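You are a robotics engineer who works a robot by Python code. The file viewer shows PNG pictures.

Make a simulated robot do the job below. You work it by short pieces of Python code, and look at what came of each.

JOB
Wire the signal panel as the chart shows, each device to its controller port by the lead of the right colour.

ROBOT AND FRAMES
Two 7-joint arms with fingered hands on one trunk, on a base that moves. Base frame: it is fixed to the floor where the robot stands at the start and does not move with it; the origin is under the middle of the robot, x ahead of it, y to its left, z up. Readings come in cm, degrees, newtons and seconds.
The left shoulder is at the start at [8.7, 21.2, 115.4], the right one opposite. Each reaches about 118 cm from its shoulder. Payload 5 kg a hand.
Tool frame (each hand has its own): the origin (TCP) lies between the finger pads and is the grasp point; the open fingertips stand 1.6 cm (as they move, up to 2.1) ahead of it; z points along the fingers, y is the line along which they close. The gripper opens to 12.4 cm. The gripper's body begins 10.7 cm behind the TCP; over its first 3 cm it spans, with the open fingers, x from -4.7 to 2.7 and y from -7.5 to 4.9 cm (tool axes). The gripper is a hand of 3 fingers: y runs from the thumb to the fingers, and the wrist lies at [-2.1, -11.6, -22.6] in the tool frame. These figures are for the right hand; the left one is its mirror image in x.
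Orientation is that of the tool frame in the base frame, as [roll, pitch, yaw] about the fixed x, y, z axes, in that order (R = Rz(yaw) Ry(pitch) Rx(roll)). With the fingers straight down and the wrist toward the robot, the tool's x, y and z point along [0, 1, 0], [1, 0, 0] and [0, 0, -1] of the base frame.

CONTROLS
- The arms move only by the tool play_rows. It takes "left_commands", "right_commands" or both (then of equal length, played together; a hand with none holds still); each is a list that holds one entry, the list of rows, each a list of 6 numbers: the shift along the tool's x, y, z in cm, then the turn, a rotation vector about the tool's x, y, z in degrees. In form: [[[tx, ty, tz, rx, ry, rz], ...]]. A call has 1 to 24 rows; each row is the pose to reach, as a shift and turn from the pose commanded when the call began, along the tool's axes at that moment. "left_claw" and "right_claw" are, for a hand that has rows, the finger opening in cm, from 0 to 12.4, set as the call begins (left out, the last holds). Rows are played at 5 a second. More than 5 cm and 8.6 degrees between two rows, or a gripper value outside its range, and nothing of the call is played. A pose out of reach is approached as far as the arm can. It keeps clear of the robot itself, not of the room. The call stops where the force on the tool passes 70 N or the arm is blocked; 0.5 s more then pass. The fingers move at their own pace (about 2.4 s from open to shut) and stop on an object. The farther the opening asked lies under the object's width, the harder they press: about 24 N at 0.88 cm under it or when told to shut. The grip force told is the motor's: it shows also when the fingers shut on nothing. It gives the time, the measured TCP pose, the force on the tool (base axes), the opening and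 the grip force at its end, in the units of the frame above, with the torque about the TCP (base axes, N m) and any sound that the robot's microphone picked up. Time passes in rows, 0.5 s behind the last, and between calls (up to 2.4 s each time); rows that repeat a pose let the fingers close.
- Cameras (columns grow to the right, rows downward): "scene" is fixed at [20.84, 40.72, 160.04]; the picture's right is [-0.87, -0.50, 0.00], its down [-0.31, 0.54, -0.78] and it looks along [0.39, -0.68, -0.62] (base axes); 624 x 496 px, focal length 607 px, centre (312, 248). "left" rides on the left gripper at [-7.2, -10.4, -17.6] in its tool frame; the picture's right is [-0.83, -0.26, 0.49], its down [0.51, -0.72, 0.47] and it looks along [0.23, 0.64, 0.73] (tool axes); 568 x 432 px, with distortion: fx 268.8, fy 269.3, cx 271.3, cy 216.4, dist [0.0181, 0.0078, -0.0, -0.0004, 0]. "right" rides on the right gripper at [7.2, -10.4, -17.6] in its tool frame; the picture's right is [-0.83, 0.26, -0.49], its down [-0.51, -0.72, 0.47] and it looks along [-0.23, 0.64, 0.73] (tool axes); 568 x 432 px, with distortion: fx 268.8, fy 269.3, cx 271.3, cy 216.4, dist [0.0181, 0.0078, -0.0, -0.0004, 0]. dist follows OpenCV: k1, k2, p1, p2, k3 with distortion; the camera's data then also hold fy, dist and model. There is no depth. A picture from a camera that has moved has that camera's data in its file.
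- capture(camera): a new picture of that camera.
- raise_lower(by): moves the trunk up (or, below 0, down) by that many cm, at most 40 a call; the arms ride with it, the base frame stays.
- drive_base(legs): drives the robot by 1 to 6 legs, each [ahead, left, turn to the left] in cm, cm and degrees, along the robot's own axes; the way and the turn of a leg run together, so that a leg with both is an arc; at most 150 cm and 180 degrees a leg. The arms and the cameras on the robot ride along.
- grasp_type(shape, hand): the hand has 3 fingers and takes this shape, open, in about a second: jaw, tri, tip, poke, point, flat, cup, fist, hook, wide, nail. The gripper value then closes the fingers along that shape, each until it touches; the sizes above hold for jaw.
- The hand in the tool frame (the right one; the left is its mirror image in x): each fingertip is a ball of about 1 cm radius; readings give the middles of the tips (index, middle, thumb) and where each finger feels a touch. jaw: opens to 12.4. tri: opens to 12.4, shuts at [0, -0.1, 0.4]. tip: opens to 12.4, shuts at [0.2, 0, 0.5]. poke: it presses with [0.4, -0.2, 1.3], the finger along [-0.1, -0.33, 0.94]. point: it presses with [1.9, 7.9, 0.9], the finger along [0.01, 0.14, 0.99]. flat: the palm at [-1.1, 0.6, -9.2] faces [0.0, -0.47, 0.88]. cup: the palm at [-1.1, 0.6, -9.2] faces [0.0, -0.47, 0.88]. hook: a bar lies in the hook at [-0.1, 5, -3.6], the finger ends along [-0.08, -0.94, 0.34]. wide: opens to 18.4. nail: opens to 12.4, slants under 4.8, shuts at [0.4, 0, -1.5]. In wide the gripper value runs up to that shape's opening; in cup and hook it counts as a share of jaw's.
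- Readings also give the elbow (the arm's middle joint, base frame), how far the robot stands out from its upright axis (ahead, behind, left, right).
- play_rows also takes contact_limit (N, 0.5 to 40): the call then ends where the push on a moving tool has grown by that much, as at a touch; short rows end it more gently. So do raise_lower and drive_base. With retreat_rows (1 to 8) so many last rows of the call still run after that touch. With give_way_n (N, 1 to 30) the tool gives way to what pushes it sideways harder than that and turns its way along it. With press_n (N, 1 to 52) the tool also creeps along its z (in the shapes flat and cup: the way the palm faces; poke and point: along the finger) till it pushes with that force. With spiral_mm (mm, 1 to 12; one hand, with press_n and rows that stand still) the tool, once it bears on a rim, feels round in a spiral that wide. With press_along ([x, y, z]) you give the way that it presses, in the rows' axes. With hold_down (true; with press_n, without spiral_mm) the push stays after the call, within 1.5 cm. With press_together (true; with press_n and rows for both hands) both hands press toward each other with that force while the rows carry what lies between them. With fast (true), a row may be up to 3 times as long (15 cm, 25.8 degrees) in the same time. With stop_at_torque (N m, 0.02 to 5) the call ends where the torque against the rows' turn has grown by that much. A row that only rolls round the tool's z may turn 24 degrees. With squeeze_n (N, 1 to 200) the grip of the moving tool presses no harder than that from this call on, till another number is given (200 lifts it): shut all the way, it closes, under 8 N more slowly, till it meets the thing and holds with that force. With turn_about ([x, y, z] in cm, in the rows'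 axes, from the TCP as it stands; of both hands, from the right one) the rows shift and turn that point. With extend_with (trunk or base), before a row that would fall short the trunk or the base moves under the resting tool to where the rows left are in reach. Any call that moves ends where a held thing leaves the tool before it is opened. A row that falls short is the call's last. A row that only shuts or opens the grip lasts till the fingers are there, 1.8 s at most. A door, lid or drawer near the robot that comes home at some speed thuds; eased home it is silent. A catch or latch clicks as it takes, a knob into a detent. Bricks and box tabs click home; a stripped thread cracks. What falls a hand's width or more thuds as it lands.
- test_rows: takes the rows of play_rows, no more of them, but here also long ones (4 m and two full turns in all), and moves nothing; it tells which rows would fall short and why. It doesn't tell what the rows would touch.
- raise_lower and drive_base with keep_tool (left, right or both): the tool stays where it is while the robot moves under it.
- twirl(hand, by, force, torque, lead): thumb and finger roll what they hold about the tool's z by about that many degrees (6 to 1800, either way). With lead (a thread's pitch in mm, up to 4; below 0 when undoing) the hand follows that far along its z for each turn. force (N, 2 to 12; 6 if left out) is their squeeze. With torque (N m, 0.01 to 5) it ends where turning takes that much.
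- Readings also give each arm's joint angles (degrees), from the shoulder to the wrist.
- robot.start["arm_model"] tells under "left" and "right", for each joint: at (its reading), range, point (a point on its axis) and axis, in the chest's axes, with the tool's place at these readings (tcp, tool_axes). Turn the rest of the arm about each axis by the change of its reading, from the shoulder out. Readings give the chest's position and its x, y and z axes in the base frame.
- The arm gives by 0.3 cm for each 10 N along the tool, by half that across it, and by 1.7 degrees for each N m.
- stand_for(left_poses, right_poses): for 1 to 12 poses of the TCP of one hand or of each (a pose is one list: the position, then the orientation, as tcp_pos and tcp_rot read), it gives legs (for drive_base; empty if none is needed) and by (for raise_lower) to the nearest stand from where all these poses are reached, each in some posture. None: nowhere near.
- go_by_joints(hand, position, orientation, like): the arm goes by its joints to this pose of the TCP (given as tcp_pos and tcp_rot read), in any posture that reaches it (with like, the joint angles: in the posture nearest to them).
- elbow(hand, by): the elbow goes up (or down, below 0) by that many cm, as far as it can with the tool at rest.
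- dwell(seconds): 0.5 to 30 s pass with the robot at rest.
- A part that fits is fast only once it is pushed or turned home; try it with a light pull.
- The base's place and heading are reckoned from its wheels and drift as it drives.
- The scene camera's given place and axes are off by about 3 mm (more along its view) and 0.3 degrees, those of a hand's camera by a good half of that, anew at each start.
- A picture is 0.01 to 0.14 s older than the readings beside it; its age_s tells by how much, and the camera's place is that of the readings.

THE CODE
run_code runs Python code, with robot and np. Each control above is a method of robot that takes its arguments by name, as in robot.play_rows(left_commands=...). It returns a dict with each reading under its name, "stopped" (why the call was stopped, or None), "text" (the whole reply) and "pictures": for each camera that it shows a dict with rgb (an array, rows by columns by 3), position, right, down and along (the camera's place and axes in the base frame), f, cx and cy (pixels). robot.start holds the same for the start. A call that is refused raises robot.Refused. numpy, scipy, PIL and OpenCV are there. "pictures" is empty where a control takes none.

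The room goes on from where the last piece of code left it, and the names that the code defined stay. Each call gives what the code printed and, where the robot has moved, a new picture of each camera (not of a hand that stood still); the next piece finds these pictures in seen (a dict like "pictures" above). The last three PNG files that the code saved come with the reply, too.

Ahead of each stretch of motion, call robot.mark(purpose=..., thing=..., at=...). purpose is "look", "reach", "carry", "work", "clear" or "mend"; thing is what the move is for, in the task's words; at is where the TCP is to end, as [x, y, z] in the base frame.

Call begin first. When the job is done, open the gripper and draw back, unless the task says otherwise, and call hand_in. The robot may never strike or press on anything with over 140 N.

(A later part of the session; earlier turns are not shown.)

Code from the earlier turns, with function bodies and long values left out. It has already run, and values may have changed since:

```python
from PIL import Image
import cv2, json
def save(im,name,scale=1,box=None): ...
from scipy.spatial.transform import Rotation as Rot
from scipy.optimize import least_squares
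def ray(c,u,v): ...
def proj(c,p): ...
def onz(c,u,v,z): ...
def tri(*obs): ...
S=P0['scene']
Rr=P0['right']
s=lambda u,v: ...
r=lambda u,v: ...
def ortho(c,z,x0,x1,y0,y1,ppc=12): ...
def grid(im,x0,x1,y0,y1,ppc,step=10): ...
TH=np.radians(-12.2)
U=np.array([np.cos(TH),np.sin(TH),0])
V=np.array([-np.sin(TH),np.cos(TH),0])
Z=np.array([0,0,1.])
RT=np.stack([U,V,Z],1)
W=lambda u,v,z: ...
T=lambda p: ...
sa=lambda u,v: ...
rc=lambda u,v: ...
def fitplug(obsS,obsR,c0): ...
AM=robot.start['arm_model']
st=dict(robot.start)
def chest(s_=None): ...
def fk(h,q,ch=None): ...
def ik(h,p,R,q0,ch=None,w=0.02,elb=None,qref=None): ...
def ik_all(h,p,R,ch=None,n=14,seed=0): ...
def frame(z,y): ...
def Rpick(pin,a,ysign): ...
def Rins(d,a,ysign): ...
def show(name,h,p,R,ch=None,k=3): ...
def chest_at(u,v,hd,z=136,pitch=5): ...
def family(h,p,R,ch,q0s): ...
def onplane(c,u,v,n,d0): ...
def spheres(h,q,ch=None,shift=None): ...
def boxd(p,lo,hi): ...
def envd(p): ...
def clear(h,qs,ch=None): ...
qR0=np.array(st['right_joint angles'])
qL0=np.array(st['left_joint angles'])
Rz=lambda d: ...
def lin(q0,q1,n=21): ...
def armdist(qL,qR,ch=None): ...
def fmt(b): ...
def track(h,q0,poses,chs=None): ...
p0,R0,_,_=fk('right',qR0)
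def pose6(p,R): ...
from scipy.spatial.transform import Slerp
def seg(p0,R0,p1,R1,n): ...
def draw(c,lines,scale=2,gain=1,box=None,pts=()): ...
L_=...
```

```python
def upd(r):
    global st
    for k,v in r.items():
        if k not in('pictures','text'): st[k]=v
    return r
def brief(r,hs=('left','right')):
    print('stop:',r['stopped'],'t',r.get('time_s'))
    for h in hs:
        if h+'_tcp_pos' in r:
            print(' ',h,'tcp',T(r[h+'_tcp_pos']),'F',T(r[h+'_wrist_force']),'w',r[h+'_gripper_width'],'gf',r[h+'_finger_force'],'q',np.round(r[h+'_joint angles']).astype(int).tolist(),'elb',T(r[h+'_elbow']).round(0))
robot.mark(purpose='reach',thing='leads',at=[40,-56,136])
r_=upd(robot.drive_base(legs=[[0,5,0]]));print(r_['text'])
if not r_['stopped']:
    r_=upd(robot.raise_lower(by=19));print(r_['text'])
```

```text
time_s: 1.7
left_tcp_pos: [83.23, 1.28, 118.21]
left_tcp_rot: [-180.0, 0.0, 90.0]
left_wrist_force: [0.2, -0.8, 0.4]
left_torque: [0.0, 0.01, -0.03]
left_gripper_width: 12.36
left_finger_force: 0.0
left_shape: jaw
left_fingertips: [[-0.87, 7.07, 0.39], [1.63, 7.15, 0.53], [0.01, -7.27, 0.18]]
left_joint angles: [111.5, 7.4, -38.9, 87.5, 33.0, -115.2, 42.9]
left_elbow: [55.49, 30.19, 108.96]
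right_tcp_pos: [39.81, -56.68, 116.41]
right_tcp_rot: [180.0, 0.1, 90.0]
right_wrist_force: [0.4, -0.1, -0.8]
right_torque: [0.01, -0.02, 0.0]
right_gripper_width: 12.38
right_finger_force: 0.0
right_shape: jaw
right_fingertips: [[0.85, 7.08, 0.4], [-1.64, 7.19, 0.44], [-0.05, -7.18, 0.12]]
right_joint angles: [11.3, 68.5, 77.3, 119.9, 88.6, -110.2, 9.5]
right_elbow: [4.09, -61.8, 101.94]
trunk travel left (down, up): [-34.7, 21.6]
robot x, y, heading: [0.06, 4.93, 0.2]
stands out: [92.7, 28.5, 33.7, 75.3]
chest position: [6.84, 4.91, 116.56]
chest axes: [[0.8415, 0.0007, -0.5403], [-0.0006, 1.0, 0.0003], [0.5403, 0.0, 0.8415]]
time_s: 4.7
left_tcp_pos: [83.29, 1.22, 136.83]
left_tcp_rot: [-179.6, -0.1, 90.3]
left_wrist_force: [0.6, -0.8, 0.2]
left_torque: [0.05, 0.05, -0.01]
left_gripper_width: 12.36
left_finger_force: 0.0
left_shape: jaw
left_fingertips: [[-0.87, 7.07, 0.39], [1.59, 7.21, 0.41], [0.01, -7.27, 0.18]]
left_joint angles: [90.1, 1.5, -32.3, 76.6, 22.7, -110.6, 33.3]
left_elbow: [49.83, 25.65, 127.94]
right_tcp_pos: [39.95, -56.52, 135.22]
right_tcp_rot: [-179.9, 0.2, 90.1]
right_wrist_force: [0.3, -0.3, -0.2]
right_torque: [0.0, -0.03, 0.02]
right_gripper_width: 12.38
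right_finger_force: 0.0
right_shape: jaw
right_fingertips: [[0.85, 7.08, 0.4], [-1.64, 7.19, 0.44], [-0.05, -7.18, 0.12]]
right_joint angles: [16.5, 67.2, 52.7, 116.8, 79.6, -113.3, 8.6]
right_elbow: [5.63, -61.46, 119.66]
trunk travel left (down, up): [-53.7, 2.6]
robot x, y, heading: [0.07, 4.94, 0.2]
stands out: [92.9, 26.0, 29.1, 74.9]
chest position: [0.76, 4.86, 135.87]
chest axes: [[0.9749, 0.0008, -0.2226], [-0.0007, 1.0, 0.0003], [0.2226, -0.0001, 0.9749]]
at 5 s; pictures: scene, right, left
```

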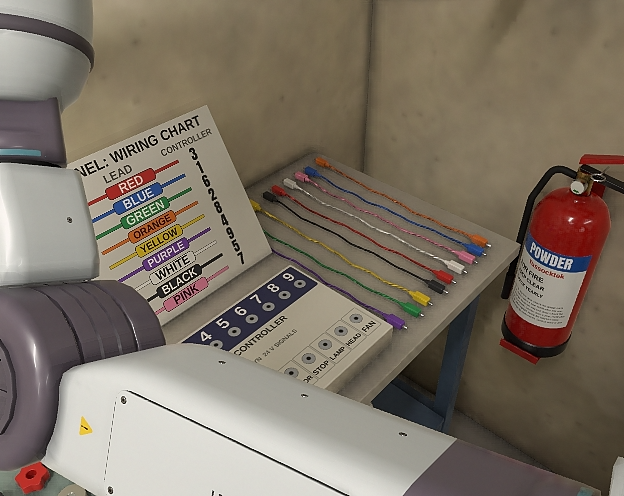

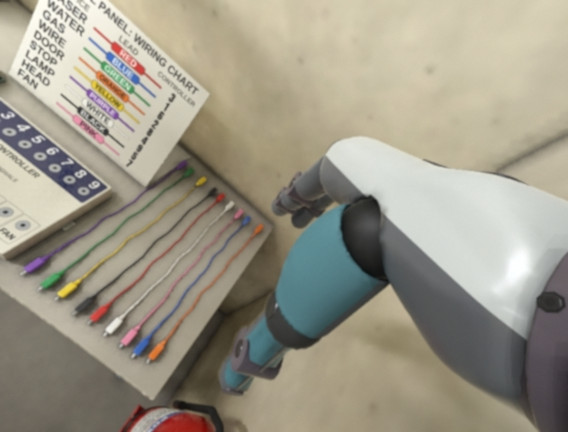

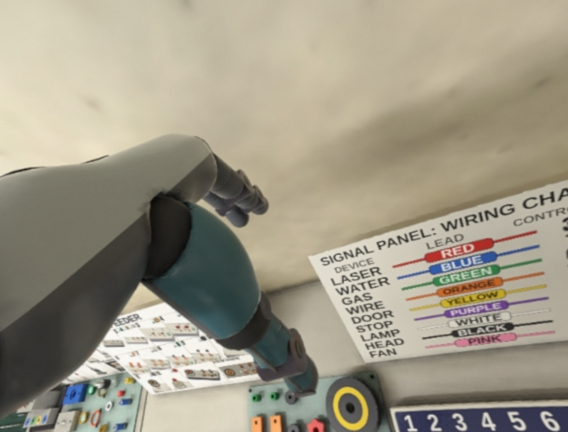

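```python
P1=dict(seen)
def chest_for(u,v,hd):
    Rb=Rz(np.degrees(TH)+hd);return W(u,v,135.87)+Rb@np.array([0.7,0,0]),Rb@Rot.from_euler('y',12.86,degrees=True).as_matrix()
def best(h,p,R,ch,seeds):
    lo,hi=np.array(AM[h]['range']).T;o=[]
    for q0 in seeds:
        q,e=ik(h,p,R,np.array(q0,float),ch)
        if e<.2:o.append((np.min(np.minimum(q-lo,hi-q)),q))
    return max(o,key=lambda a:a[0]) if o else (-1,None)
cases=[('farOr','right',W(92,-49,87.3),Rpick(U,45,1),[[72,32,-85,44,-42,34,49]]),
('c1','right',W(65.5,18,92),Rins(-V,45,1),[[59,25,-78,95,26,-39,98]]),('c9','right',W(65.5,-12,92),Rins(-V,45,1),[[67,55,-89,100,54,-16,77]]),
('nearOr','left',W(49.5,-47,87.3),Rpick(-U,35,1),[[80,8,-100,65,130,-50,-40]]),('nearPu','left',W(49.5,-19,87.3),Rpick(-U,35,1),[[80,30,-100,90,130,-50,-40]]),
('d1','left',W(53,18,92),Rins(-U,35,1),[[44,68,-77,125,-11,-19,2]]),('d5','left',W(53,3,92),Rins(-U,35,1),[[55,59,-93,130,-21,-49,17]]),('d9','left',W(53,-12,92),Rins(-U,35,1),[[55,59,-93,130,-21,-49,17]])]
for cfg in[(8,-3,-5),(8,-6,-5),(10,-3,-5),(10,-6,0),(10,-4,-10),(12,-2,-5),(6,-8,-5)]:
    ch=chest_for(*cfg);print(cfg)
    for n,h,p,R,sd in cases:
        m,q=best(h,p,R,ch,sd)
        print('   ',n,round(m),None if q is None else (q.round(0).astype(int).tolist(),T(fk(h,q,ch)[2][3]).round(0).tolist()))
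```

```text
(8, -3, -5)
    farOr 57 ([75, 49, -80, 59, -41, 40, 42], [36.0, -61.0, 120.0])
    c1 35 ([57, 22, -77, 109, 14, -51, 101], [40.0, -41.0, 103.0])
    c9 26 ([60, 56, -77, 118, 34, -28, 88], [28.0, -64.0, 116.0])
    nearOr 17 ([84, -6, -106, 68, 127, -43, -23], [56.0, 5.0, 120.0])
    nearPu 40 ([86, 27, -107, 99, 122, -42, -26], [56.0, 33.0, 121.0])
    d1 5 ([37, 85, -76, 139, -39, -24, 28], [20.0, 65.0, 129.0])
    d5 2 ([57, 63, -95, 142, -22, -47, 11], [33.0, 57.0, 117.0])
    d9 8 ([59, 40, -95, 136, -16, -64, 6], [42.0, 43.0, 108.0])
(8, -6, -5)
    farOr 61 ([75, 49, -82, 63, -42, 36, 45], [36.0, -64.0, 120.0])
    c1 37 ([58, 18, -78, 107, 13, -53, 102], [41.0, -42.0, 103.0])
    c9 26 ([59, 53, -76, 118, 31, -31, 91], [29.0, -65.0, 114.0])
    nearOr 21 ([85, -2, -106, 73, 127, -42, -23], [57.0, 5.0, 120.0])
    nearPu 40 ([86, 30, -107, 101, 121, -43, -28], [55.0, 32.0, 122.0])
    d1 6 ([39, 89, -79, 138, -49, -22, 39], [19.0, 62.0, 132.0])
    d5 2 ([56, 68, -94, 142, -24, -42, 13], [30.0, 57.0, 120.0])
    d9 6 ([58, 45, -95, 138, -17, -61, 7], [41.0, 43.0, 110.0])
(10, -3, -5)
    farOr 62 ([74, 52, -80, 64, -41, 38, 43], [36.0, -62.0, 120.0])
    c1 32 ([56, 22, -78, 112, 12, -53, 102], [41.0, -42.0, 103.0])
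    c9 24 ([57, 57, -76, 120, 31, -28, 90], [28.0, -64.0, 116.0])
    nearOr 17 ([85, -6, -107, 71, 126, -41, -21], [58.0, 6.0, 120.0])
    nearPu 39 ([86, 27, -108, 102, 120, -40, -24], [58.0, 33.0, 122.0])
    d1 3 ([36, 86, -78, 141, -43, -26, 31], [22.0, 65.0, 130.0])
    d5 1 ([55, 64, -96, 143, -25, -48, 11], [34.0, 58.0, 117.0])
    d9 6 ([57, 40, -96, 138, -18, -66, 5], [44.0, 43.0, 107.0])
(10, -6, 0)
    farOr 67 ([72, 59, -80, 71, -41, 33, 45], [37.0, -66.0, 121.0])
    c1 32 ([55, 23, -76, 112, 10, -55, 105], [44.0, -42.0, 102.0])
    c9 21 ([52, 59, -72, 123, 24, -31, 97], [31.0, -66.0, 115.0])
    nearOr 16 ([85, -7, -107, 72, 126, -42, -22], [57.0, 6.0, 120.0])
    nearPu 39 ([86, 25, -108, 101, 120, -43, -27], [55.0, 33.0, 121.0])
    d1 6 ([36, 85, -74, 138, -39, -19, 27], [16.0, 63.0, 129.0])
    d5 2 ([57, 65, -96, 142, -22, -42, 9], [29.0, 57.0, 118.0])
    d9 6 ([59, 41, -97, 138, -16, -61, 4], [40.0, 44.0, 108.0])
(10, -4, -10)
    farOr 59 ([76, 45, -82, 61, -43, 39, 44], [36.0, -62.0, 120.0])
    c1 35 ([57, 17, -80, 109, 14, -52, 100], [40.0, -41.0, 102.0])
    c9 26 ([61, 51, -79, 118, 34, -30, 87], [27.0, -64.0, 114.0])
    nearOr 24 ([86, 1, -108, 76, 126, -37, -19], [61.0, 6.0, 121.0])
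    nearPu 39 ([86, 34, -108, 105, 119, -38, -23], [59.0, 33.0, 122.0])
    d1 2 ([39, 92, -85, 142, -55, -30, 44], [26.0, 63.0, 134.0])
    d5 -1 None
    d9 4 ([55, 45, -95, 140, -21, -67, 8], [46.0, 43.0, 108.0])
(12, -2, -5)
    farOr 65 ([73, 55, -80, 67, -41, 37, 43], [36.0, -62.0, 121.0])
    c1 29 ([55, 24, -78, 115, 11, -54, 103], [42.0, -42.0, 102.0])
    c9 22 ([55, 60, -75, 122, 30, -28, 91], [28.0, -64.0, 116.0])
    nearOr 16 ([85, -7, -108, 72, 126, -39, -19], [60.0, 6.0, 120.0])
    nearPu 38 ([87, 26, -109, 104, 118, -38, -21], [60.0, 33.0, 122.0])
    d1 1 ([35, 86, -79, 143, -44, -29, 30], [24.0, 66.0, 129.0])
    d5 -1 None
    d9 6 ([55, 38, -96, 138, -20, -69, 5], [45.0, 43.0, 105.0])
(6, -8, -5)
    farOr 58 ([76, 46, -82, 60, -43, 36, 46], [36.0, -64.0, 120.0])
    c1 38 ([59, 15, -78, 103, 14, -52, 102], [40.0, -41.0, 103.0])
    c9 29 ([60, 49, -76, 115, 31, -32, 91], [29.0, -66.0, 113.0])
    nearOr 23 ([85, 0, -105, 72, 127, -44, -25], [55.0, 5.0, 120.0])
    nearPu 41 ([85, 32, -105, 99, 123, -46, -31], [52.0, 32.0, 122.0])
    d1 9 ([41, 90, -79, 135, -53, -18, 45], [17.0, 60.0, 133.0])
    d5 4 ([57, 71, -93, 140, -23, -38, 14], [27.0, 56.0, 122.0])
    d9 7 ([60, 48, -95, 137, -16, -57, 7], [39.0, 44.0, 111.0])
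at 5 s; pictures: none, as the robot has not moved
```

```python
for cfg in[(0,3,-12),(2,2,-10),(3,0,-10),(4,3,-14),(2,0,-6),(0,-2,-6)]:
    ch=chest_for(*cfg);print(cfg)
    for n,h,p,R,sd in cases:
        m,q=best(h,p,R,ch,sd)
        print('   ',n,round(m),None if q is None else (q.round(0).astype(int).tolist(),T(fk(h,q,ch)[2][3]).round(0).tolist()))
```

```text
(0, 3, -12)
    farOr -1 None
    c1 42 ([65, 19, -81, 98, 28, -41, 92], [32.0, -38.0, 108.0])
    c9 42 ([78, 48, -93, 102, 62, -17, 67], [22.0, -57.0, 121.0])
    nearOr 13 ([83, -10, -100, 46, 131, -53, -33], [47.0, 3.0, 119.0])
    nearPu 37 ([85, 26, -103, 87, 127, -47, -31], [52.0, 32.0, 121.0])
    d1 8 ([39, 80, -71, 136, -25, -29, 20], [23.0, 67.0, 126.0])
    d5 8 ([61, 60, -92, 136, -16, -50, 13], [35.0, 58.0, 117.0])
    d9 16 ([63, 39, -91, 128, -10, -63, 9], [42.0, 43.0, 110.0])
(2, 2, -10)
    farOr 9 ([81, 23, -78, 11, -37, 62, 26], [40.0, -42.0, 119.0])
    c1 42 ([63, 21, -80, 102, 24, -43, 95], [34.0, -39.0, 107.0])
    c9 38 ([74, 51, -89, 106, 54, -20, 73], [23.0, -59.0, 119.0])
    nearOr 14 ([83, -9, -101, 51, 130, -51, -30], [49.0, 4.0, 119.0])
    nearPu 38 ([85, 25, -104, 89, 126, -45, -29], [53.0, 32.0, 121.0])
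    d1 7 ([38, 80, -72, 137, -26, -29, 20], [22.0, 67.0, 126.0])
    d5 7 ([60, 60, -93, 137, -17, -50, 12], [35.0, 58.0, 117.0])
    d9 14 ([62, 38, -92, 130, -11, -63, 8], [43.0, 43.0, 109.0])
(3, 0, -10)
    farOr 29 ([79, 31, -79, 31, -39, 53, 34], [37.0, -49.0, 119.0])
    c1 42 ([62, 19, -79, 102, 22, -45, 96], [35.0, -40.0, 106.0])
    c9 36 ([71, 50, -86, 108, 49, -22, 77], [24.0, -60.0, 118.0])
    nearOr 17 ([84, -6, -102, 57, 130, -48, -28], [52.0, 4.0, 119.0])
    nearPu 39 ([85, 28, -104, 93, 125, -45, -29], [54.0, 32.0, 121.0])
    d1 6 ([37, 83, -73, 138, -33, -27, 26], [22.0, 66.0, 128.0])
    d5 6 ([59, 63, -93, 138, -19, -48, 13], [34.0, 57.0, 118.0])
    d9 12 ([61, 40, -92, 132, -13, -63, 8], [43.0, 43.0, 110.0])
(4, 3, -14)
    farOr 8 ([82, 19, -79, 10, -37, 64, 25], [41.0, -40.0, 119.0])
    c1 41 ([63, 19, -81, 103, 24, -43, 94], [34.0, -39.0, 106.0])
    c9 38 ([75, 49, -91, 106, 56, -19, 70], [23.0, -58.0, 120.0])
    nearOr 18 ([84, -5, -102, 57, 130, -46, -27], [53.0, 5.0, 119.0])
    nearPu 40 ([86, 29, -105, 94, 124, -41, -26], [57.0, 33.0, 122.0])
    d1 4 ([36, 84, -76, 140, -35, -34, 28], [27.0, 68.0, 128.0])
    d5 4 ([56, 61, -92, 140, -21, -54, 14], [39.0, 58.0, 116.0])
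    d9 12 ([59, 39, -91, 132, -14, -68, 9], [46.0, 43.0, 108.0])
(2, 0, -6)
    farOr 32 ([78, 36, -78, 34, -38, 52, 34], [37.0, -50.0, 119.0])
    c1 41 ([62, 22, -78, 103, 21, -45, 97], [36.0, -40.0, 106.0])
    c9 36 ([69, 54, -84, 108, 47, -22, 79], [25.0, -60.0, 118.0])
    nearOr 12 ([83, -11, -101, 51, 130, -52, -31], [48.0, 3.0, 119.0])
    nearPu 38 ([85, 23, -104, 88, 126, -48, -31], [51.0, 32.0, 121.0])
    d1 9 ([40, 79, -71, 135, -21, -24, 14], [18.0, 66.0, 125.0])
    d5 8 ([62, 59, -94, 136, -15, -46, 10], [32.0, 57.0, 117.0])
    d9 15 ([63, 37, -93, 129, -10, -60, 7], [40.0, 44.0, 110.0])
(0, -2, -6)
    farOr 26 ([79, 32, -79, 28, -38, 53, 33], [37.0, -50.0, 119.0])
    c1 42 ([63, 19, -78, 99, 22, -44, 97], [35.0, -40.0, 106.0])
    c9 38 ([70, 51, -84, 106, 47, -23, 80], [25.0, -61.0, 118.0])
    nearOr 13 ([83, -10, -101, 51, 130, -53, -33], [47.0, 3.0, 119.0])
    nearPu 37 ([85, 24, -103, 87, 127, -50, -33], [49.0, 31.0, 121.0])
    d1 11 ([40, 80, -70, 133, -20, -20, 15], [16.0, 64.0, 126.0])
    d5 10 ([63, 61, -93, 134, -14, -42, 11], [29.0, 57.0, 119.0])
    d9 15 ([65, 40, -93, 129, -9, -57, 7], [38.0, 44.0, 111.0])
at 5 s; pictures: none, as the robot has not moved
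```

```python
robot.mark(purpose='reach',thing='blue lead',at=list(map(float,W(70,-45,115))))
for h in('right','left'):
    r_=upd(robot.grasp_type(shape='tip',hand=h));print(h,r_[h+'_fingertips'],r_[h+'_gripper_width'])
chF=chest_for(3,0,-10);chN=chest()
def pre(p,R): # pose before the drive that becomes (p,R) after it
    M=chN[1]@chF[1].T;return chN[0]+M@(p-chF[0]),M@R
qR=np.array(st['right_joint angles']);qL=np.array(st['left_joint angles'])
pR,RR=pre(W(72,-42,114),Rpick(U,45,1));pL,RL=pre(W(47,-36,110),Rpick(-U,35,1))
q1,e=ik('right',pR,RR,np.array([85,55,-75,80,-50,45,60.]));qs=lin(qR,q1)
print(q1.round(0),e,fmt(clear('right',qs)),min(armdist(qL,x) for x in qs[::2]),[T(fk('right',x)[0]).round(0).tolist() for x in qs[::4]],[T(fk('right',x)[2][3]).round(0).tolist() for x in qs[::4]])
q2,e=ik('left',pL,RL,np.array([90,10,-100,75,125,-55,-25.]));qs=lin(qL,q2)
print(q2.round(0),e,fmt(clear('left',qs)),min(armdist(x,q1) for x in qs[::2]),[T(fk('left',x)[0]).round(0).tolist() for x in qs[::4]],[T(fk('left',x)[2][3]).round(0).tolist() for x in qs[::4]])
print(fmt(clear('right',[q1],chF)),fmt(clear('left',[q2],chF)),T(fk('right',q1,chF)[2][3]),T(fk('left',q2,chF)[2][3]))
```

```text
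right [[0.0, 7.13, 0.36], [-1.26, -0.26, -5.04], [-0.05, -7.18, 0.12]] 11.62
left [[0.06, 7.07, 0.25], [1.28, -0.36, -5.25], [0.01, -7.27, 0.18]] 11.61
[ 91.  67. -79. 100. -64.  41.  83.] 0.0007927165370266029 {'back': (10.6, 'hand', 12), 'side': (8.3, 'up', 0), 'ext': (8.3, 'fore', 5)} (17.4, 'cam', 'hand') [[51.0, -47.0, 135.0], [71.0, -45.0, 139.0], [83.0, -39.0, 147.0], [87.0, -23.0, 150.0], [84.0, -6.0, 138.0], [79.0, -8.0, 114.0]] [[19.0, -59.0, 120.0], [24.0, -57.0, 120.0], [28.0, -56.0, 122.0], [32.0, -54.0, 125.0], [34.0, -53.0, 128.0], [36.0, -53.0, 132.0]]
[101.  13. -97.  91. 127. -48.  -7.] 0.0004302902692279756 {} (-1.0, 'hand', 'hand') [[81.0, 19.0, 137.0], [79.0, 8.0, 134.0], [74.0, -1.0, 128.0], [67.0, -8.0, 121.0], [59.0, -11.0, 115.0], [53.0, -12.0, 110.0]] [[43.0, 36.0, 128.0], [43.0, 37.0, 129.0], [43.0, 38.0, 130.0], [43.0, 40.0, 131.0], [42.0, 41.0, 132.0], [42.0, 43.0, 133.0]]
{'side': (-0.2, 'up', 0)} {} [ 15.4  -67.19 131.56] [ 57.19  19.27 133.08]
at 7 s; pictures: scene, right, left
```

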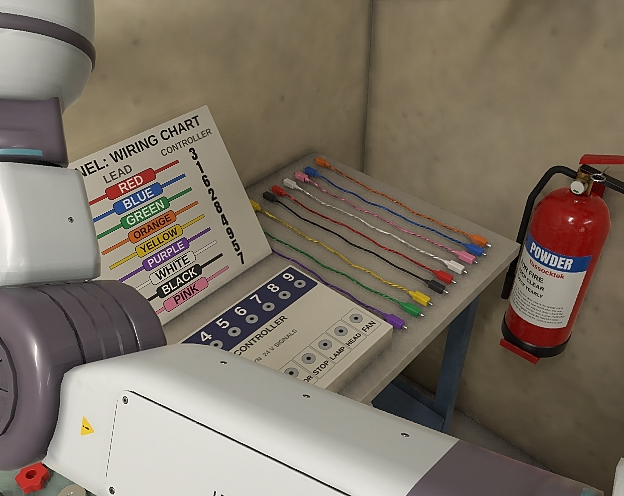

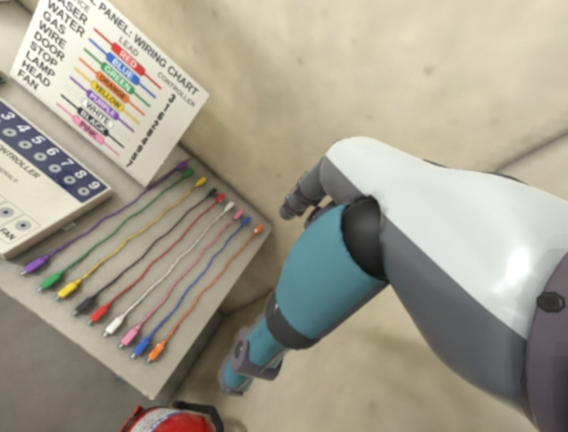

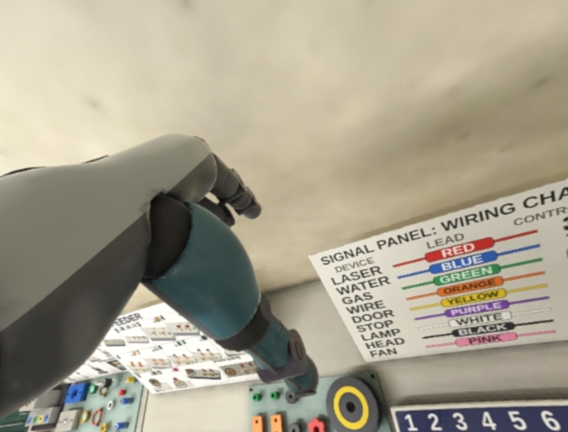

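```python
def ik_e(h,p,R,q0,ch,elb,wq=0.002):
    lo,hi=np.array(AM[h]['range']).T;q0=np.array(q0,float)
    def res(q):
        pp,RR,pts,_=fk(h,q,ch)
        return np.concatenate([pp-p,np.degrees(Rot.from_matrix(RR@R.T).as_rotvec())*.5,0.01*(pts[3]-elb),wq*.1*(q-q0)])
    f=least_squares(res,np.clip(q0,lo+1e-3,hi-1e-3),bounds=(lo,hi),max_nfev=80)
    return f.x,np.linalg.norm(f.fun[:6])
pRf,RRf=W(79,-44,115),Rpick(U,45,1);pLf,RLf=W(43,-33,108),Rpick(-U,35,1)
q1,e=ik_e('right',pRf,RRf,[80,45,-55,85,-60,55,70],chF,W(24,-54,112));qs=lin(qR,q1)
print(q1.round(0),e,fmt(clear('right',qs)),min(armdist(qL,x) for x in qs[::2]),[T(fk('right',x)[0]).round(0).tolist() for x in qs[::4]],[T(fk('right',x)[2][3]).round(0).tolist() for x in qs[::4]])
q2,e=ik_e('left',pLf,RLf,[90,10,-100,75,125,-55,-25.],chF,W(50,18,124));qs=lin(qL,q2)
print(q2.round(0),e,fmt(clear('left',qs)),min(armdist(x,q1) for x in qs[::2]),[T(fk('left',x)[0]).round(0).tolist() for x in qs[::4]],[T(fk('left',x)[2][3]).round(0).tolist() for x in qs[::4]])
for t in np.linspace(0,1,6):
    ch=chest_for(-1+4*t,4.8*(1-t),12.4-22.4*t);print(t,fmt(clear('right',[q1],ch)),fmt(clear('left',[q2],ch)),T(fk('right',q1,ch)[2][3]).round(0))
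```

```text
[ 58.  39. -17.  88. -96.  77.  84.] 9.398693691874409e-05 {'back': (10.3, 'hand', 16), 'side': (8.3, 'up', 0), 'chart': (6.8, 'hand', 20), 'ext': (2.8, 'fore', 9)} (23.8, 'hand', 'hand') [[51.0, -47.0, 135.0], [71.0, -54.0, 141.0], [81.0, -54.0, 150.0], [85.0, -38.0, 153.0], [87.0, -15.0, 139.0], [86.0, -7.0, 115.0]] [[19.0, -59.0, 120.0], [22.0, -56.0, 116.0], [26.0, -52.0, 113.0], [31.0, -48.0, 111.0], [36.0, -43.0, 111.0], [41.0, -38.0, 112.0]]
[ 86.  17. -82. 100. 106. -57.   5.] 0.0005781644864661494 {} (3.8, 'hand', 'hand') [[81.0, 19.0, 137.0], [79.0, 11.0, 133.0], [75.0, 3.0, 126.0], [67.0, -4.0, 119.0], [58.0, -8.0, 113.0], [48.0, -10.0, 108.0]] [[43.0, 36.0, 128.0], [43.0, 38.0, 127.0], [42.0, 40.0, 126.0], [41.0, 42.0, 125.0], [40.0, 44.0, 123.0], [39.0, 46.0, 122.0]]
0.0 {'back': (11.8, 'hand', 0), 'chart': (6.6, 'hand', 0)} {} [ 41. -38. 111.]
0.2 {'chart': (7.0, 'hand', 0), 'ext': (10.4, 'fore', 0)} {} [ 38. -42. 111.]
0.4 {'chart': (8.7, 'hand', 0), 'ext': (6.8, 'fore', 0)} {} [ 35. -46. 111.]
0.6000000000000001 {'ext': (3.6, 'fore', 0)} {} [ 32. -49. 111.]
0.8 {'ext': (1.0, 'fore', 0)} {} [ 29. -53. 111.]
1.0 {'side': (11.6, 'fore', 0), 'ext': (0.3, 'up', 0)} {} [ 26. -55. 111.]
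at 7 s; pictures: none, as the robot has not moved
```

```python
def envd(p):
    t=T(p);c,s_=np.cos(np.radians(30)),np.sin(np.radians(30))
    q=t-[78.5,0,86.3];qq=np.array([q[0]*s_+q[2]*c,q[1],q[0]*c-q[2]*s_])
    return dict(back=99-t[0],side=t[1]+74,table=boxd(t,(44,-52.5,82),(99,80,86.3)),panel=boxd(t,(46.5,-15,86),(70.4,21,90)),
      chart=boxd(qq,(0,-18,0),(30.5,24,1)),ext=min(boxd(t,(31,-73,48),(51,-55,91)),boxd(t,(24,-68,90),(48,-61,104))),jig=boxd(t,(55,22,86),(82,55,94)))
q1,e=ik_e('right',pRf,RRf,[80,45,-55,85,-60,55,70],chF,W(23,-57,116))
print(q1.round(0),e,fmt(clear('right',lin(qR,q1))),min(armdist(q2,x) for x in lin(qR,q1)),min(armdist(x,qR) for x in lin(qL,q2)),fmt(clear('right',[q1],chF)))
def eul(R):return [float(x) for x in Rot.from_matrix(R).as_euler('xyz',degrees=True)]
def fl(x):return [float(a) for a in x]
if min(armdist(q2,x) for x in lin(qR,q1))[0]>4:
    p,R=pre(pLf,RLf);robot.mark(purpose='reach',thing='blue lead',at=fl(p))
    r_=upd(robot.go_by_joints(hand='left',position=fl(p),orientation=eul(R),like=fl(q2)));brief(r_)
    p,R=pre(pRf,RRf);robot.mark(purpose='reach',thing='blue lead',at=fl(p))
    r_=upd(robot.go_by_joints(hand='right',position=fl(p),orientation=eul(R),like=fl(q1)));brief(r_)
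    print(st['chest position'])
```

```text
[ 62.  46. -27.  88. -89.  70.  85.] 1.2575859888391713e-05 {'back': (9.7, 'hand', 15), 'side': (7.8, 'up', 0), 'chart': (6.8, 'hand', 20), 'ext': (5.6, 'fore', 7)} (15.4, 'hand', 'fore') (27.3, 'up', 'up') {'side': (7.7, 'up', 0), 'ext': (3.8, 'fore', 0)}
stop: None t 9.8
  left tcp [ 48.43 -10.48 108.07] F [1.57 1.26 0.3 ] w 11.61 gf 0.0 q [85, 17, -82, 100, 106, -57, 5] elb [ 39.  46. 122.]
  right tcp [ 50.93 -46.88 135.41] F [-0.04  0.2  -0.1 ] w 11.62 gf 0.0 q [17, 67, 53, 117, 80, -113, 9] elb [ 19. -59. 120.]
stop: None t 15.5
  left tcp [ 48.43 -10.49 108.1 ] F [ 0.52 -0.5  -0.5 ] w 11.61 gf 0.1 q [85, 17, -82, 100, 106, -57, 5] elb [ 39.  46. 122.]
  right tcp [ 85.82  -7.04 115.1 ] F [-0.38  0.33 -0.9 ] w 11.62 gf 0.0 q [66, 50, -36, 88, -84, 65, 85] elb [ 41. -44. 118.]
[0.73, 4.96, 135.77]
at 16 s; pictures: scene, right, left
```

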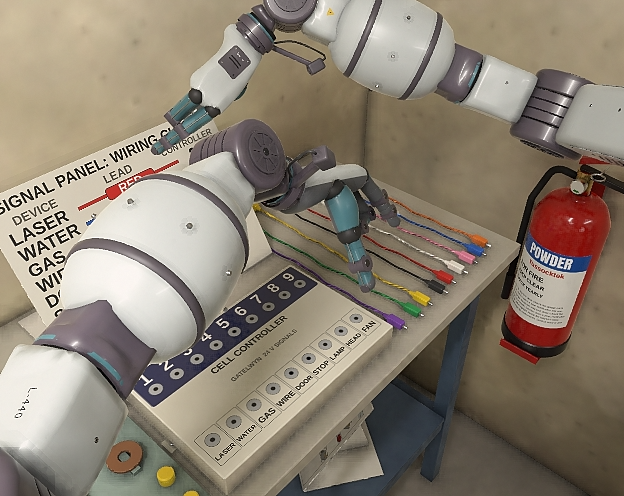

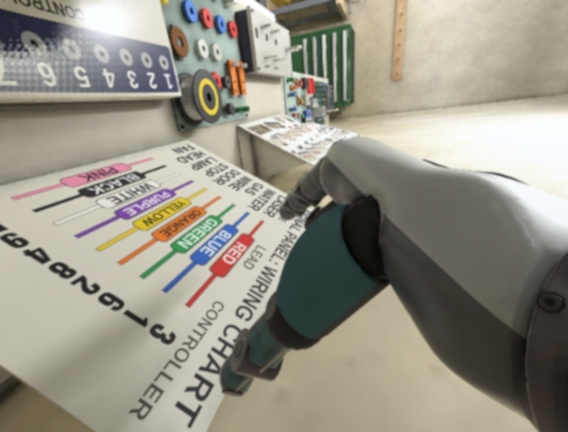

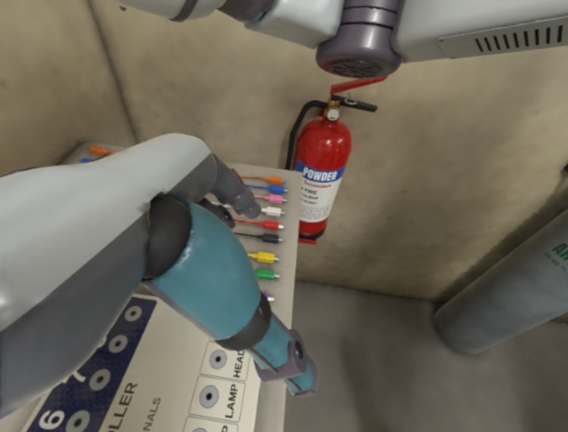

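```python
P2=dict(seen);c=P2['left']
print('cyl base',[T(onz(c,*p,0)) for p in[(436,318),(452,350),(480,352)]])
print('cyl up',[T(onplane(c,*p,V,-63)) for p in[(568,205),(568,300)]])
for a,b in[((577,187),(333,116)),((583,160),(333,90)),((555,168),(305,104))]:
    p,e=tri((S,*a),(c,*b));print(T(p),e)
print('handle end',T(onplane(c,385,78,V,-65)),T(onplane(c,377,108,V,-65)))
print('elbow low',T(onplane(c,352,72,V,-44)))
```

```text
cyl base [array([-35.75, -64.36,   0.  ]), array([-38.5 , -50.03,   0.  ]), array([-51.25, -51.23,   0.  ])]
cyl up [array([-29.95, -63.  ,  79.04]), array([-67.35, -63.  ,  34.18])]
[ 39.09 -60.26  97.82] [array([-0.1,  0.8]), array([-0. , -0.7])]
[ 40.15 -62.4  102.49] [array([ 0.1, -0.2]), array([0. , 0.2])]
[ 45.66 -65.58  97.17] [array([ 0.1, -0.4]), array([0.1, 0.4])]
handle end [ 29.26 -65.   105.32] [ 28.58 -65.    98.67]
elbow low [ 40.38 -44.   112.41]
at 16 s; pictures: none, as the robot has not moved
```

```python
robot.mark(purpose='reach',thing='blue lead',at=fl(pRf))
r_=upd(robot.drive_base(legs=[[3.6,-4.7,-22.2]]));brief(r_);print(st['robot x, y, heading'],st['chest position'],st['stands out'])
```

```text
stop: None t 17.8
  left tcp [ 42.78 -32.56 108.04] F [-0.74 -0.36 -0.9 ] w 11.61 gf 0.1 q [85, 17, -82, 100, 106, -57, 5] elb [ 55.  23. 122.]
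  right tcp [ 78.84 -43.34 115.06] F [ 0.36 -0.74 -0.1 ] w 11.62 gf 0.1 q [66, 50, -36, 88, -84, 65, 85] elb [ 23. -60. 118.]
[2.71, -0.24, -21.9] [3.48, -0.62, 135.86] [85.4, 26.0, 38.5, 65.8]
at 18 s; pictures: scene, right, left
```

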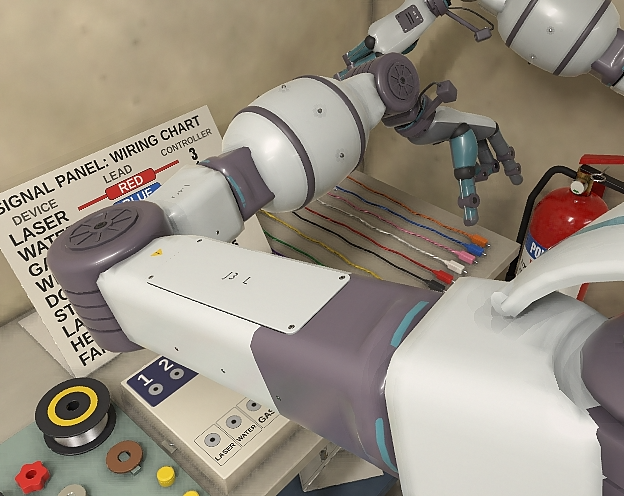

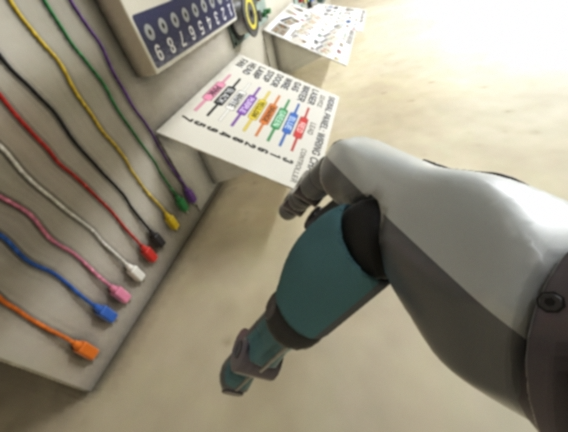

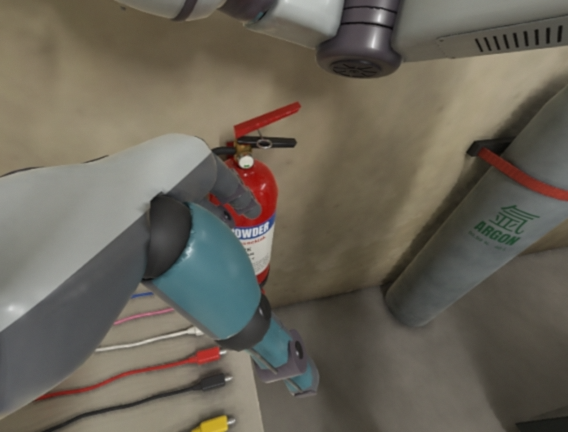

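```python
from scipy.interpolate import PchipInterpolator, CubicSpline
def cur(h): return np.array(st[h+'_tcp_pos'],float),Rot.from_euler('xyz',st[h+'_tcp_rot'],degrees=True).as_matrix()
def dense(p0,R0,wps,m=200):
    P=np.array([p0]+[w[0] for w in wps]);Rs=[R0]+[w[1] for w in wps]
    d=[max(np.linalg.norm(P[i+1]-P[i])/4.5,np.degrees(Rot.from_matrix(Rs[i+1]@Rs[i].T).magnitude())/8,1e-3) for i in range(len(wps))]
    s_=np.r_[0,np.cumsum(d)];ss=np.linspace(0,s_[-1],m)
    PP=PchipInterpolator(s_,T(P))(ss)@RT.T;RR=Slerp(s_,Rot.from_matrix(Rs))(ss)
    c=np.maximum(np.linalg.norm(np.diff(PP,axis=0),axis=1)/4.5,np.degrees((RR[1:]*RR[:-1].inv()).magnitude())/8)+1e-9
    return PP,RR,np.r_[0,np.cumsum(c)]
def ease(n):
    if n<4:return np.arange(1,n+1)/n
    w=np.minimum(1,np.minimum(np.arange(1,n+1),np.arange(n,0,-1))/2.5);return np.cumsum(w)/w.sum()
def sample(D,n):
    PP,RR,c=D;t=np.clip(ease(n)*c[-1],0,c[-1]);sl=Slerp(c,RR)
    return [(np.array([np.interp(x,c,PP[:,k]) for k in range(3)]),sl(x).as_matrix()) for x in t]
def torows(p0,R0,poses): return [fl(np.r_[(p-p0)@R0,np.degrees(Rot.from_matrix(R0.T@R).as_rotvec())]) for p,R in poses]
def plan(left=None,right=None,n=None,speed=1.0):
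    D={h:dense(*cur(h),w) for h,w in(('left',left),('right',right)) if w}
    if n is None:
        L=max(d[2][-1] for d in D.values())/speed;n=max(2,int(np.ceil(L+1.7)))
    return {h:sample(d,n) for h,d in D.items()}
def check(pl,test=True):
    Q={}
    for h,poses in pl.items():
        qs,er=track(h,st[h+'_joint angles'],poses);Q[h]=qs
        print(h,len(poses),'err',er.max().round(2),'q',qs[-1].round(0).astype(int).tolist(),fmt(clear(h,qs)))
        if test: print('  ',robot.test_rows(**{h+'_commands':[torows(*cur(h),poses[:24])]})['text'].split('\n')[0])
    n=len(next(iter(Q.values())))
    A=Q.get('left',[st['left_joint angles']]*n);B=Q.get('right',[st['right_joint angles']]*n)
    print('arms',min(armdist(a,b) for a,b in zip(A,B)));return Q
def play(pl,quiet=False,**kw):
    n=len(next(iter(pl.values())));k=int(np.ceil(n/24));m=int(np.ceil(n/k))
    ref={h:cur(h) for h in pl}
    for i in range(0,n,m):
        a={h+'_commands':[torows(*ref[h],pl[h][i:i+m])] for h in pl}
        r=upd(robot.play_rows(**a,**kw))
        ref={h:pl[h][min(i+m,n)-1] for h in pl}
        if r['stopped']:break
    if not quiet: brief(r,tuple(pl))
    return r
aL,aR=35,45
RLp=Rpick(-U,aL,1);RRp=Rpick(U,aR,1)
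nB=W(49.5,-44.3,87.3);fB=W(92.4,-44.6,87.3)
pl=plan(left=[(nB-RLp[:,2]*5.5,RLp)],right=[(fB-RRp[:,2]*6,RRp)],speed=.6)
Q=check(pl)
```

```text
left 12 err 0.0 q [77, -3, -82, 60, 109, -61, -21] {'table': (4.3, 'hand', 11), 'ext': (7.2, 'hand', 11)}
   every row is in reach
right 12 err 0.0 q [62, 34, -38, 57, -83, 58, 57] {'back': (9.6, 'hand', 11), 'side': (6.1, 'up', 0), 'table': (4.0, 'hand', 11), 'ext': (2.8, 'up', 7)}
   every row is in reach
arms (4.9, 'hand', 'fore')
at 20 s; pictures: scene
```

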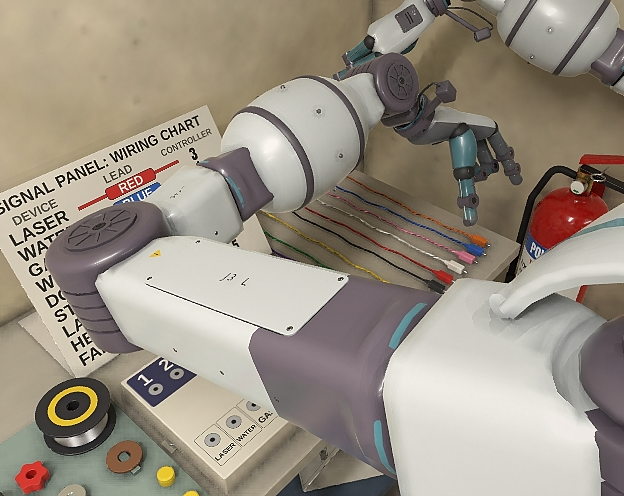

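```python
print([T(fk('right',q)[2][3]).round(0).tolist() for q in Q['right'][::2]])
robot.mark(purpose='reach',thing='blue lead',at=fl(nB))
r_=play(pl,left_claw=3.0,right_claw=3.0)
print(st['left_fingertips'],st['right_fingertips'],st['chest position'])
```

```text
[[23.0, -60.0, 118.0], [24.0, -59.0, 116.0], [25.0, -58.0, 115.0], [26.0, -56.0, 113.0], [28.0, -54.0, 112.0], [29.0, -52.0, 111.0]]
stop: None t 23.2
  left tcp [ 52.69 -44.12  91.89] F [-0.6  -0.54  0.4 ] w 3.16 gf 0.0 q [78, -2, -84, 60, 111, -60, -22] elb [ 50.   8. 116.]
  right tcp [ 88.19 -44.41  91.57] F [-0.1  -0.02 -0.8 ] w 2.74 gf 0.1 q [62, 34, -39, 57, -83, 58, 57] elb [ 30. -51. 111.]
[[-0.17, 2.5, 0.49], [1.35, -0.45, -5.71], [0.06, -2.54, 0.29]] [[0.13, 2.35, 0.53], [-1.3, -0.43, -5.72], [0.06, -2.6, 0.46]] [3.35, -0.52, 135.93]
at 23 s; pictures: scene, right, left
```

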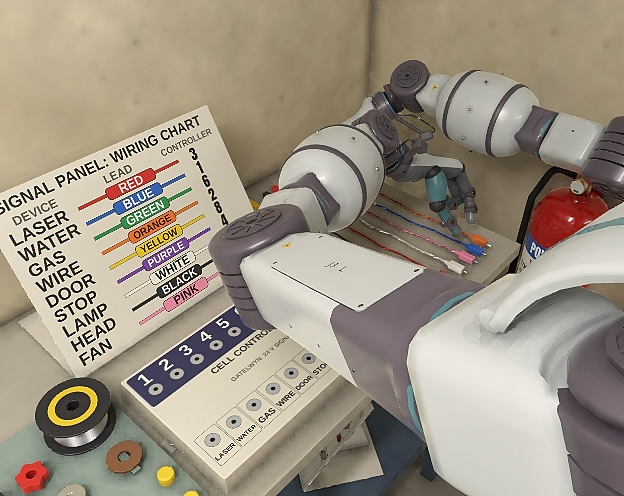

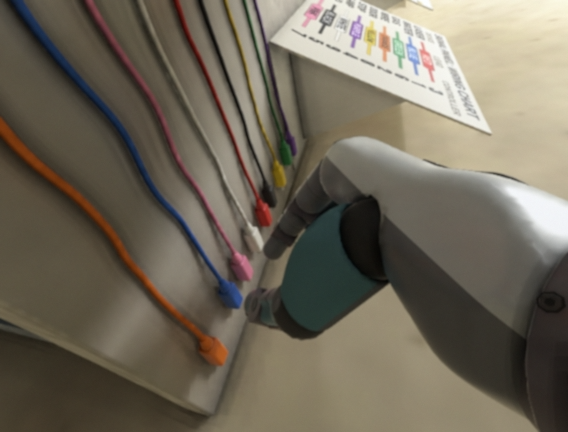

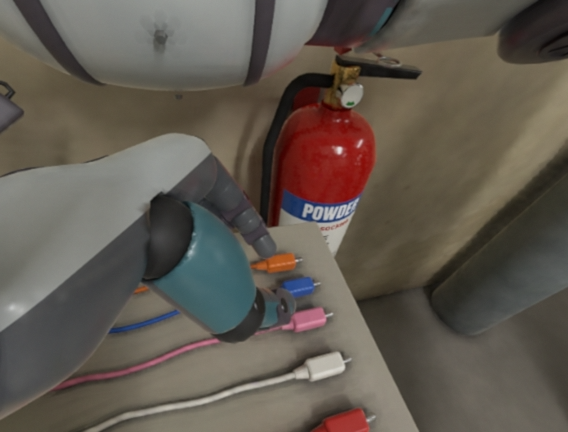

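```python
P3=dict(seen)
PL,PW,PH,PIN=3.0,1.25,1.25,1.0
def pluglines(c,a,up,col=(0,255,0)):
    a=a/np.linalg.norm(a);up=up-a*(up@a);up=up/np.linalg.norm(up);l=np.cross(up,a);o=[]
    C=lambda i,j,k:c+a*i*PL/2+l*j*PW/2+up*k*PH/2
    for s1 in(-1,1):
        for s2 in(-1,1):
            o+=[(C(-1,s1,s2),C(1,s1,s2),col),(C(s1,-1,s2),C(s1,1,s2),col),(C(s1,s2,-1),C(s1,s2,1),col)]
    o.append((c+a*PL/2,c+a*(PL/2+PIN),(255,0,255)));return o
near0=dict(purple=-18.8,green=-22.8,yellow=-26.14,black=-30.4,red=-33.75,white=-37.5,pink=-41.2,blue=-44.3,orange=-47.3)
far0=dict(purple=-18.7,green=-21.8,yellow=-26.4,black=-31.2,red=-33.9,white=-37.8,pink=-41.5,blue=-44.6,orange=-49.3)
LL=sum([pluglines(W(49.5,v,86.9),-U,Z) for v in near0.values()],[]);LF=sum([pluglines(W(92.5,v,86.9),U,Z) for v in far0.values()],[])
save(draw(P3['left'],LL,7,1.3,(240,230,400,432)),'a.png');save(draw(P3['right'],LF,7,1.5,(170,180,330,382)),'b.png')
save(draw(P3['left'],[],7,1.3,(240,230,400,432)),'c.png')
```

```text
at 23 s; pictures: a.png, b.png, c.png
```

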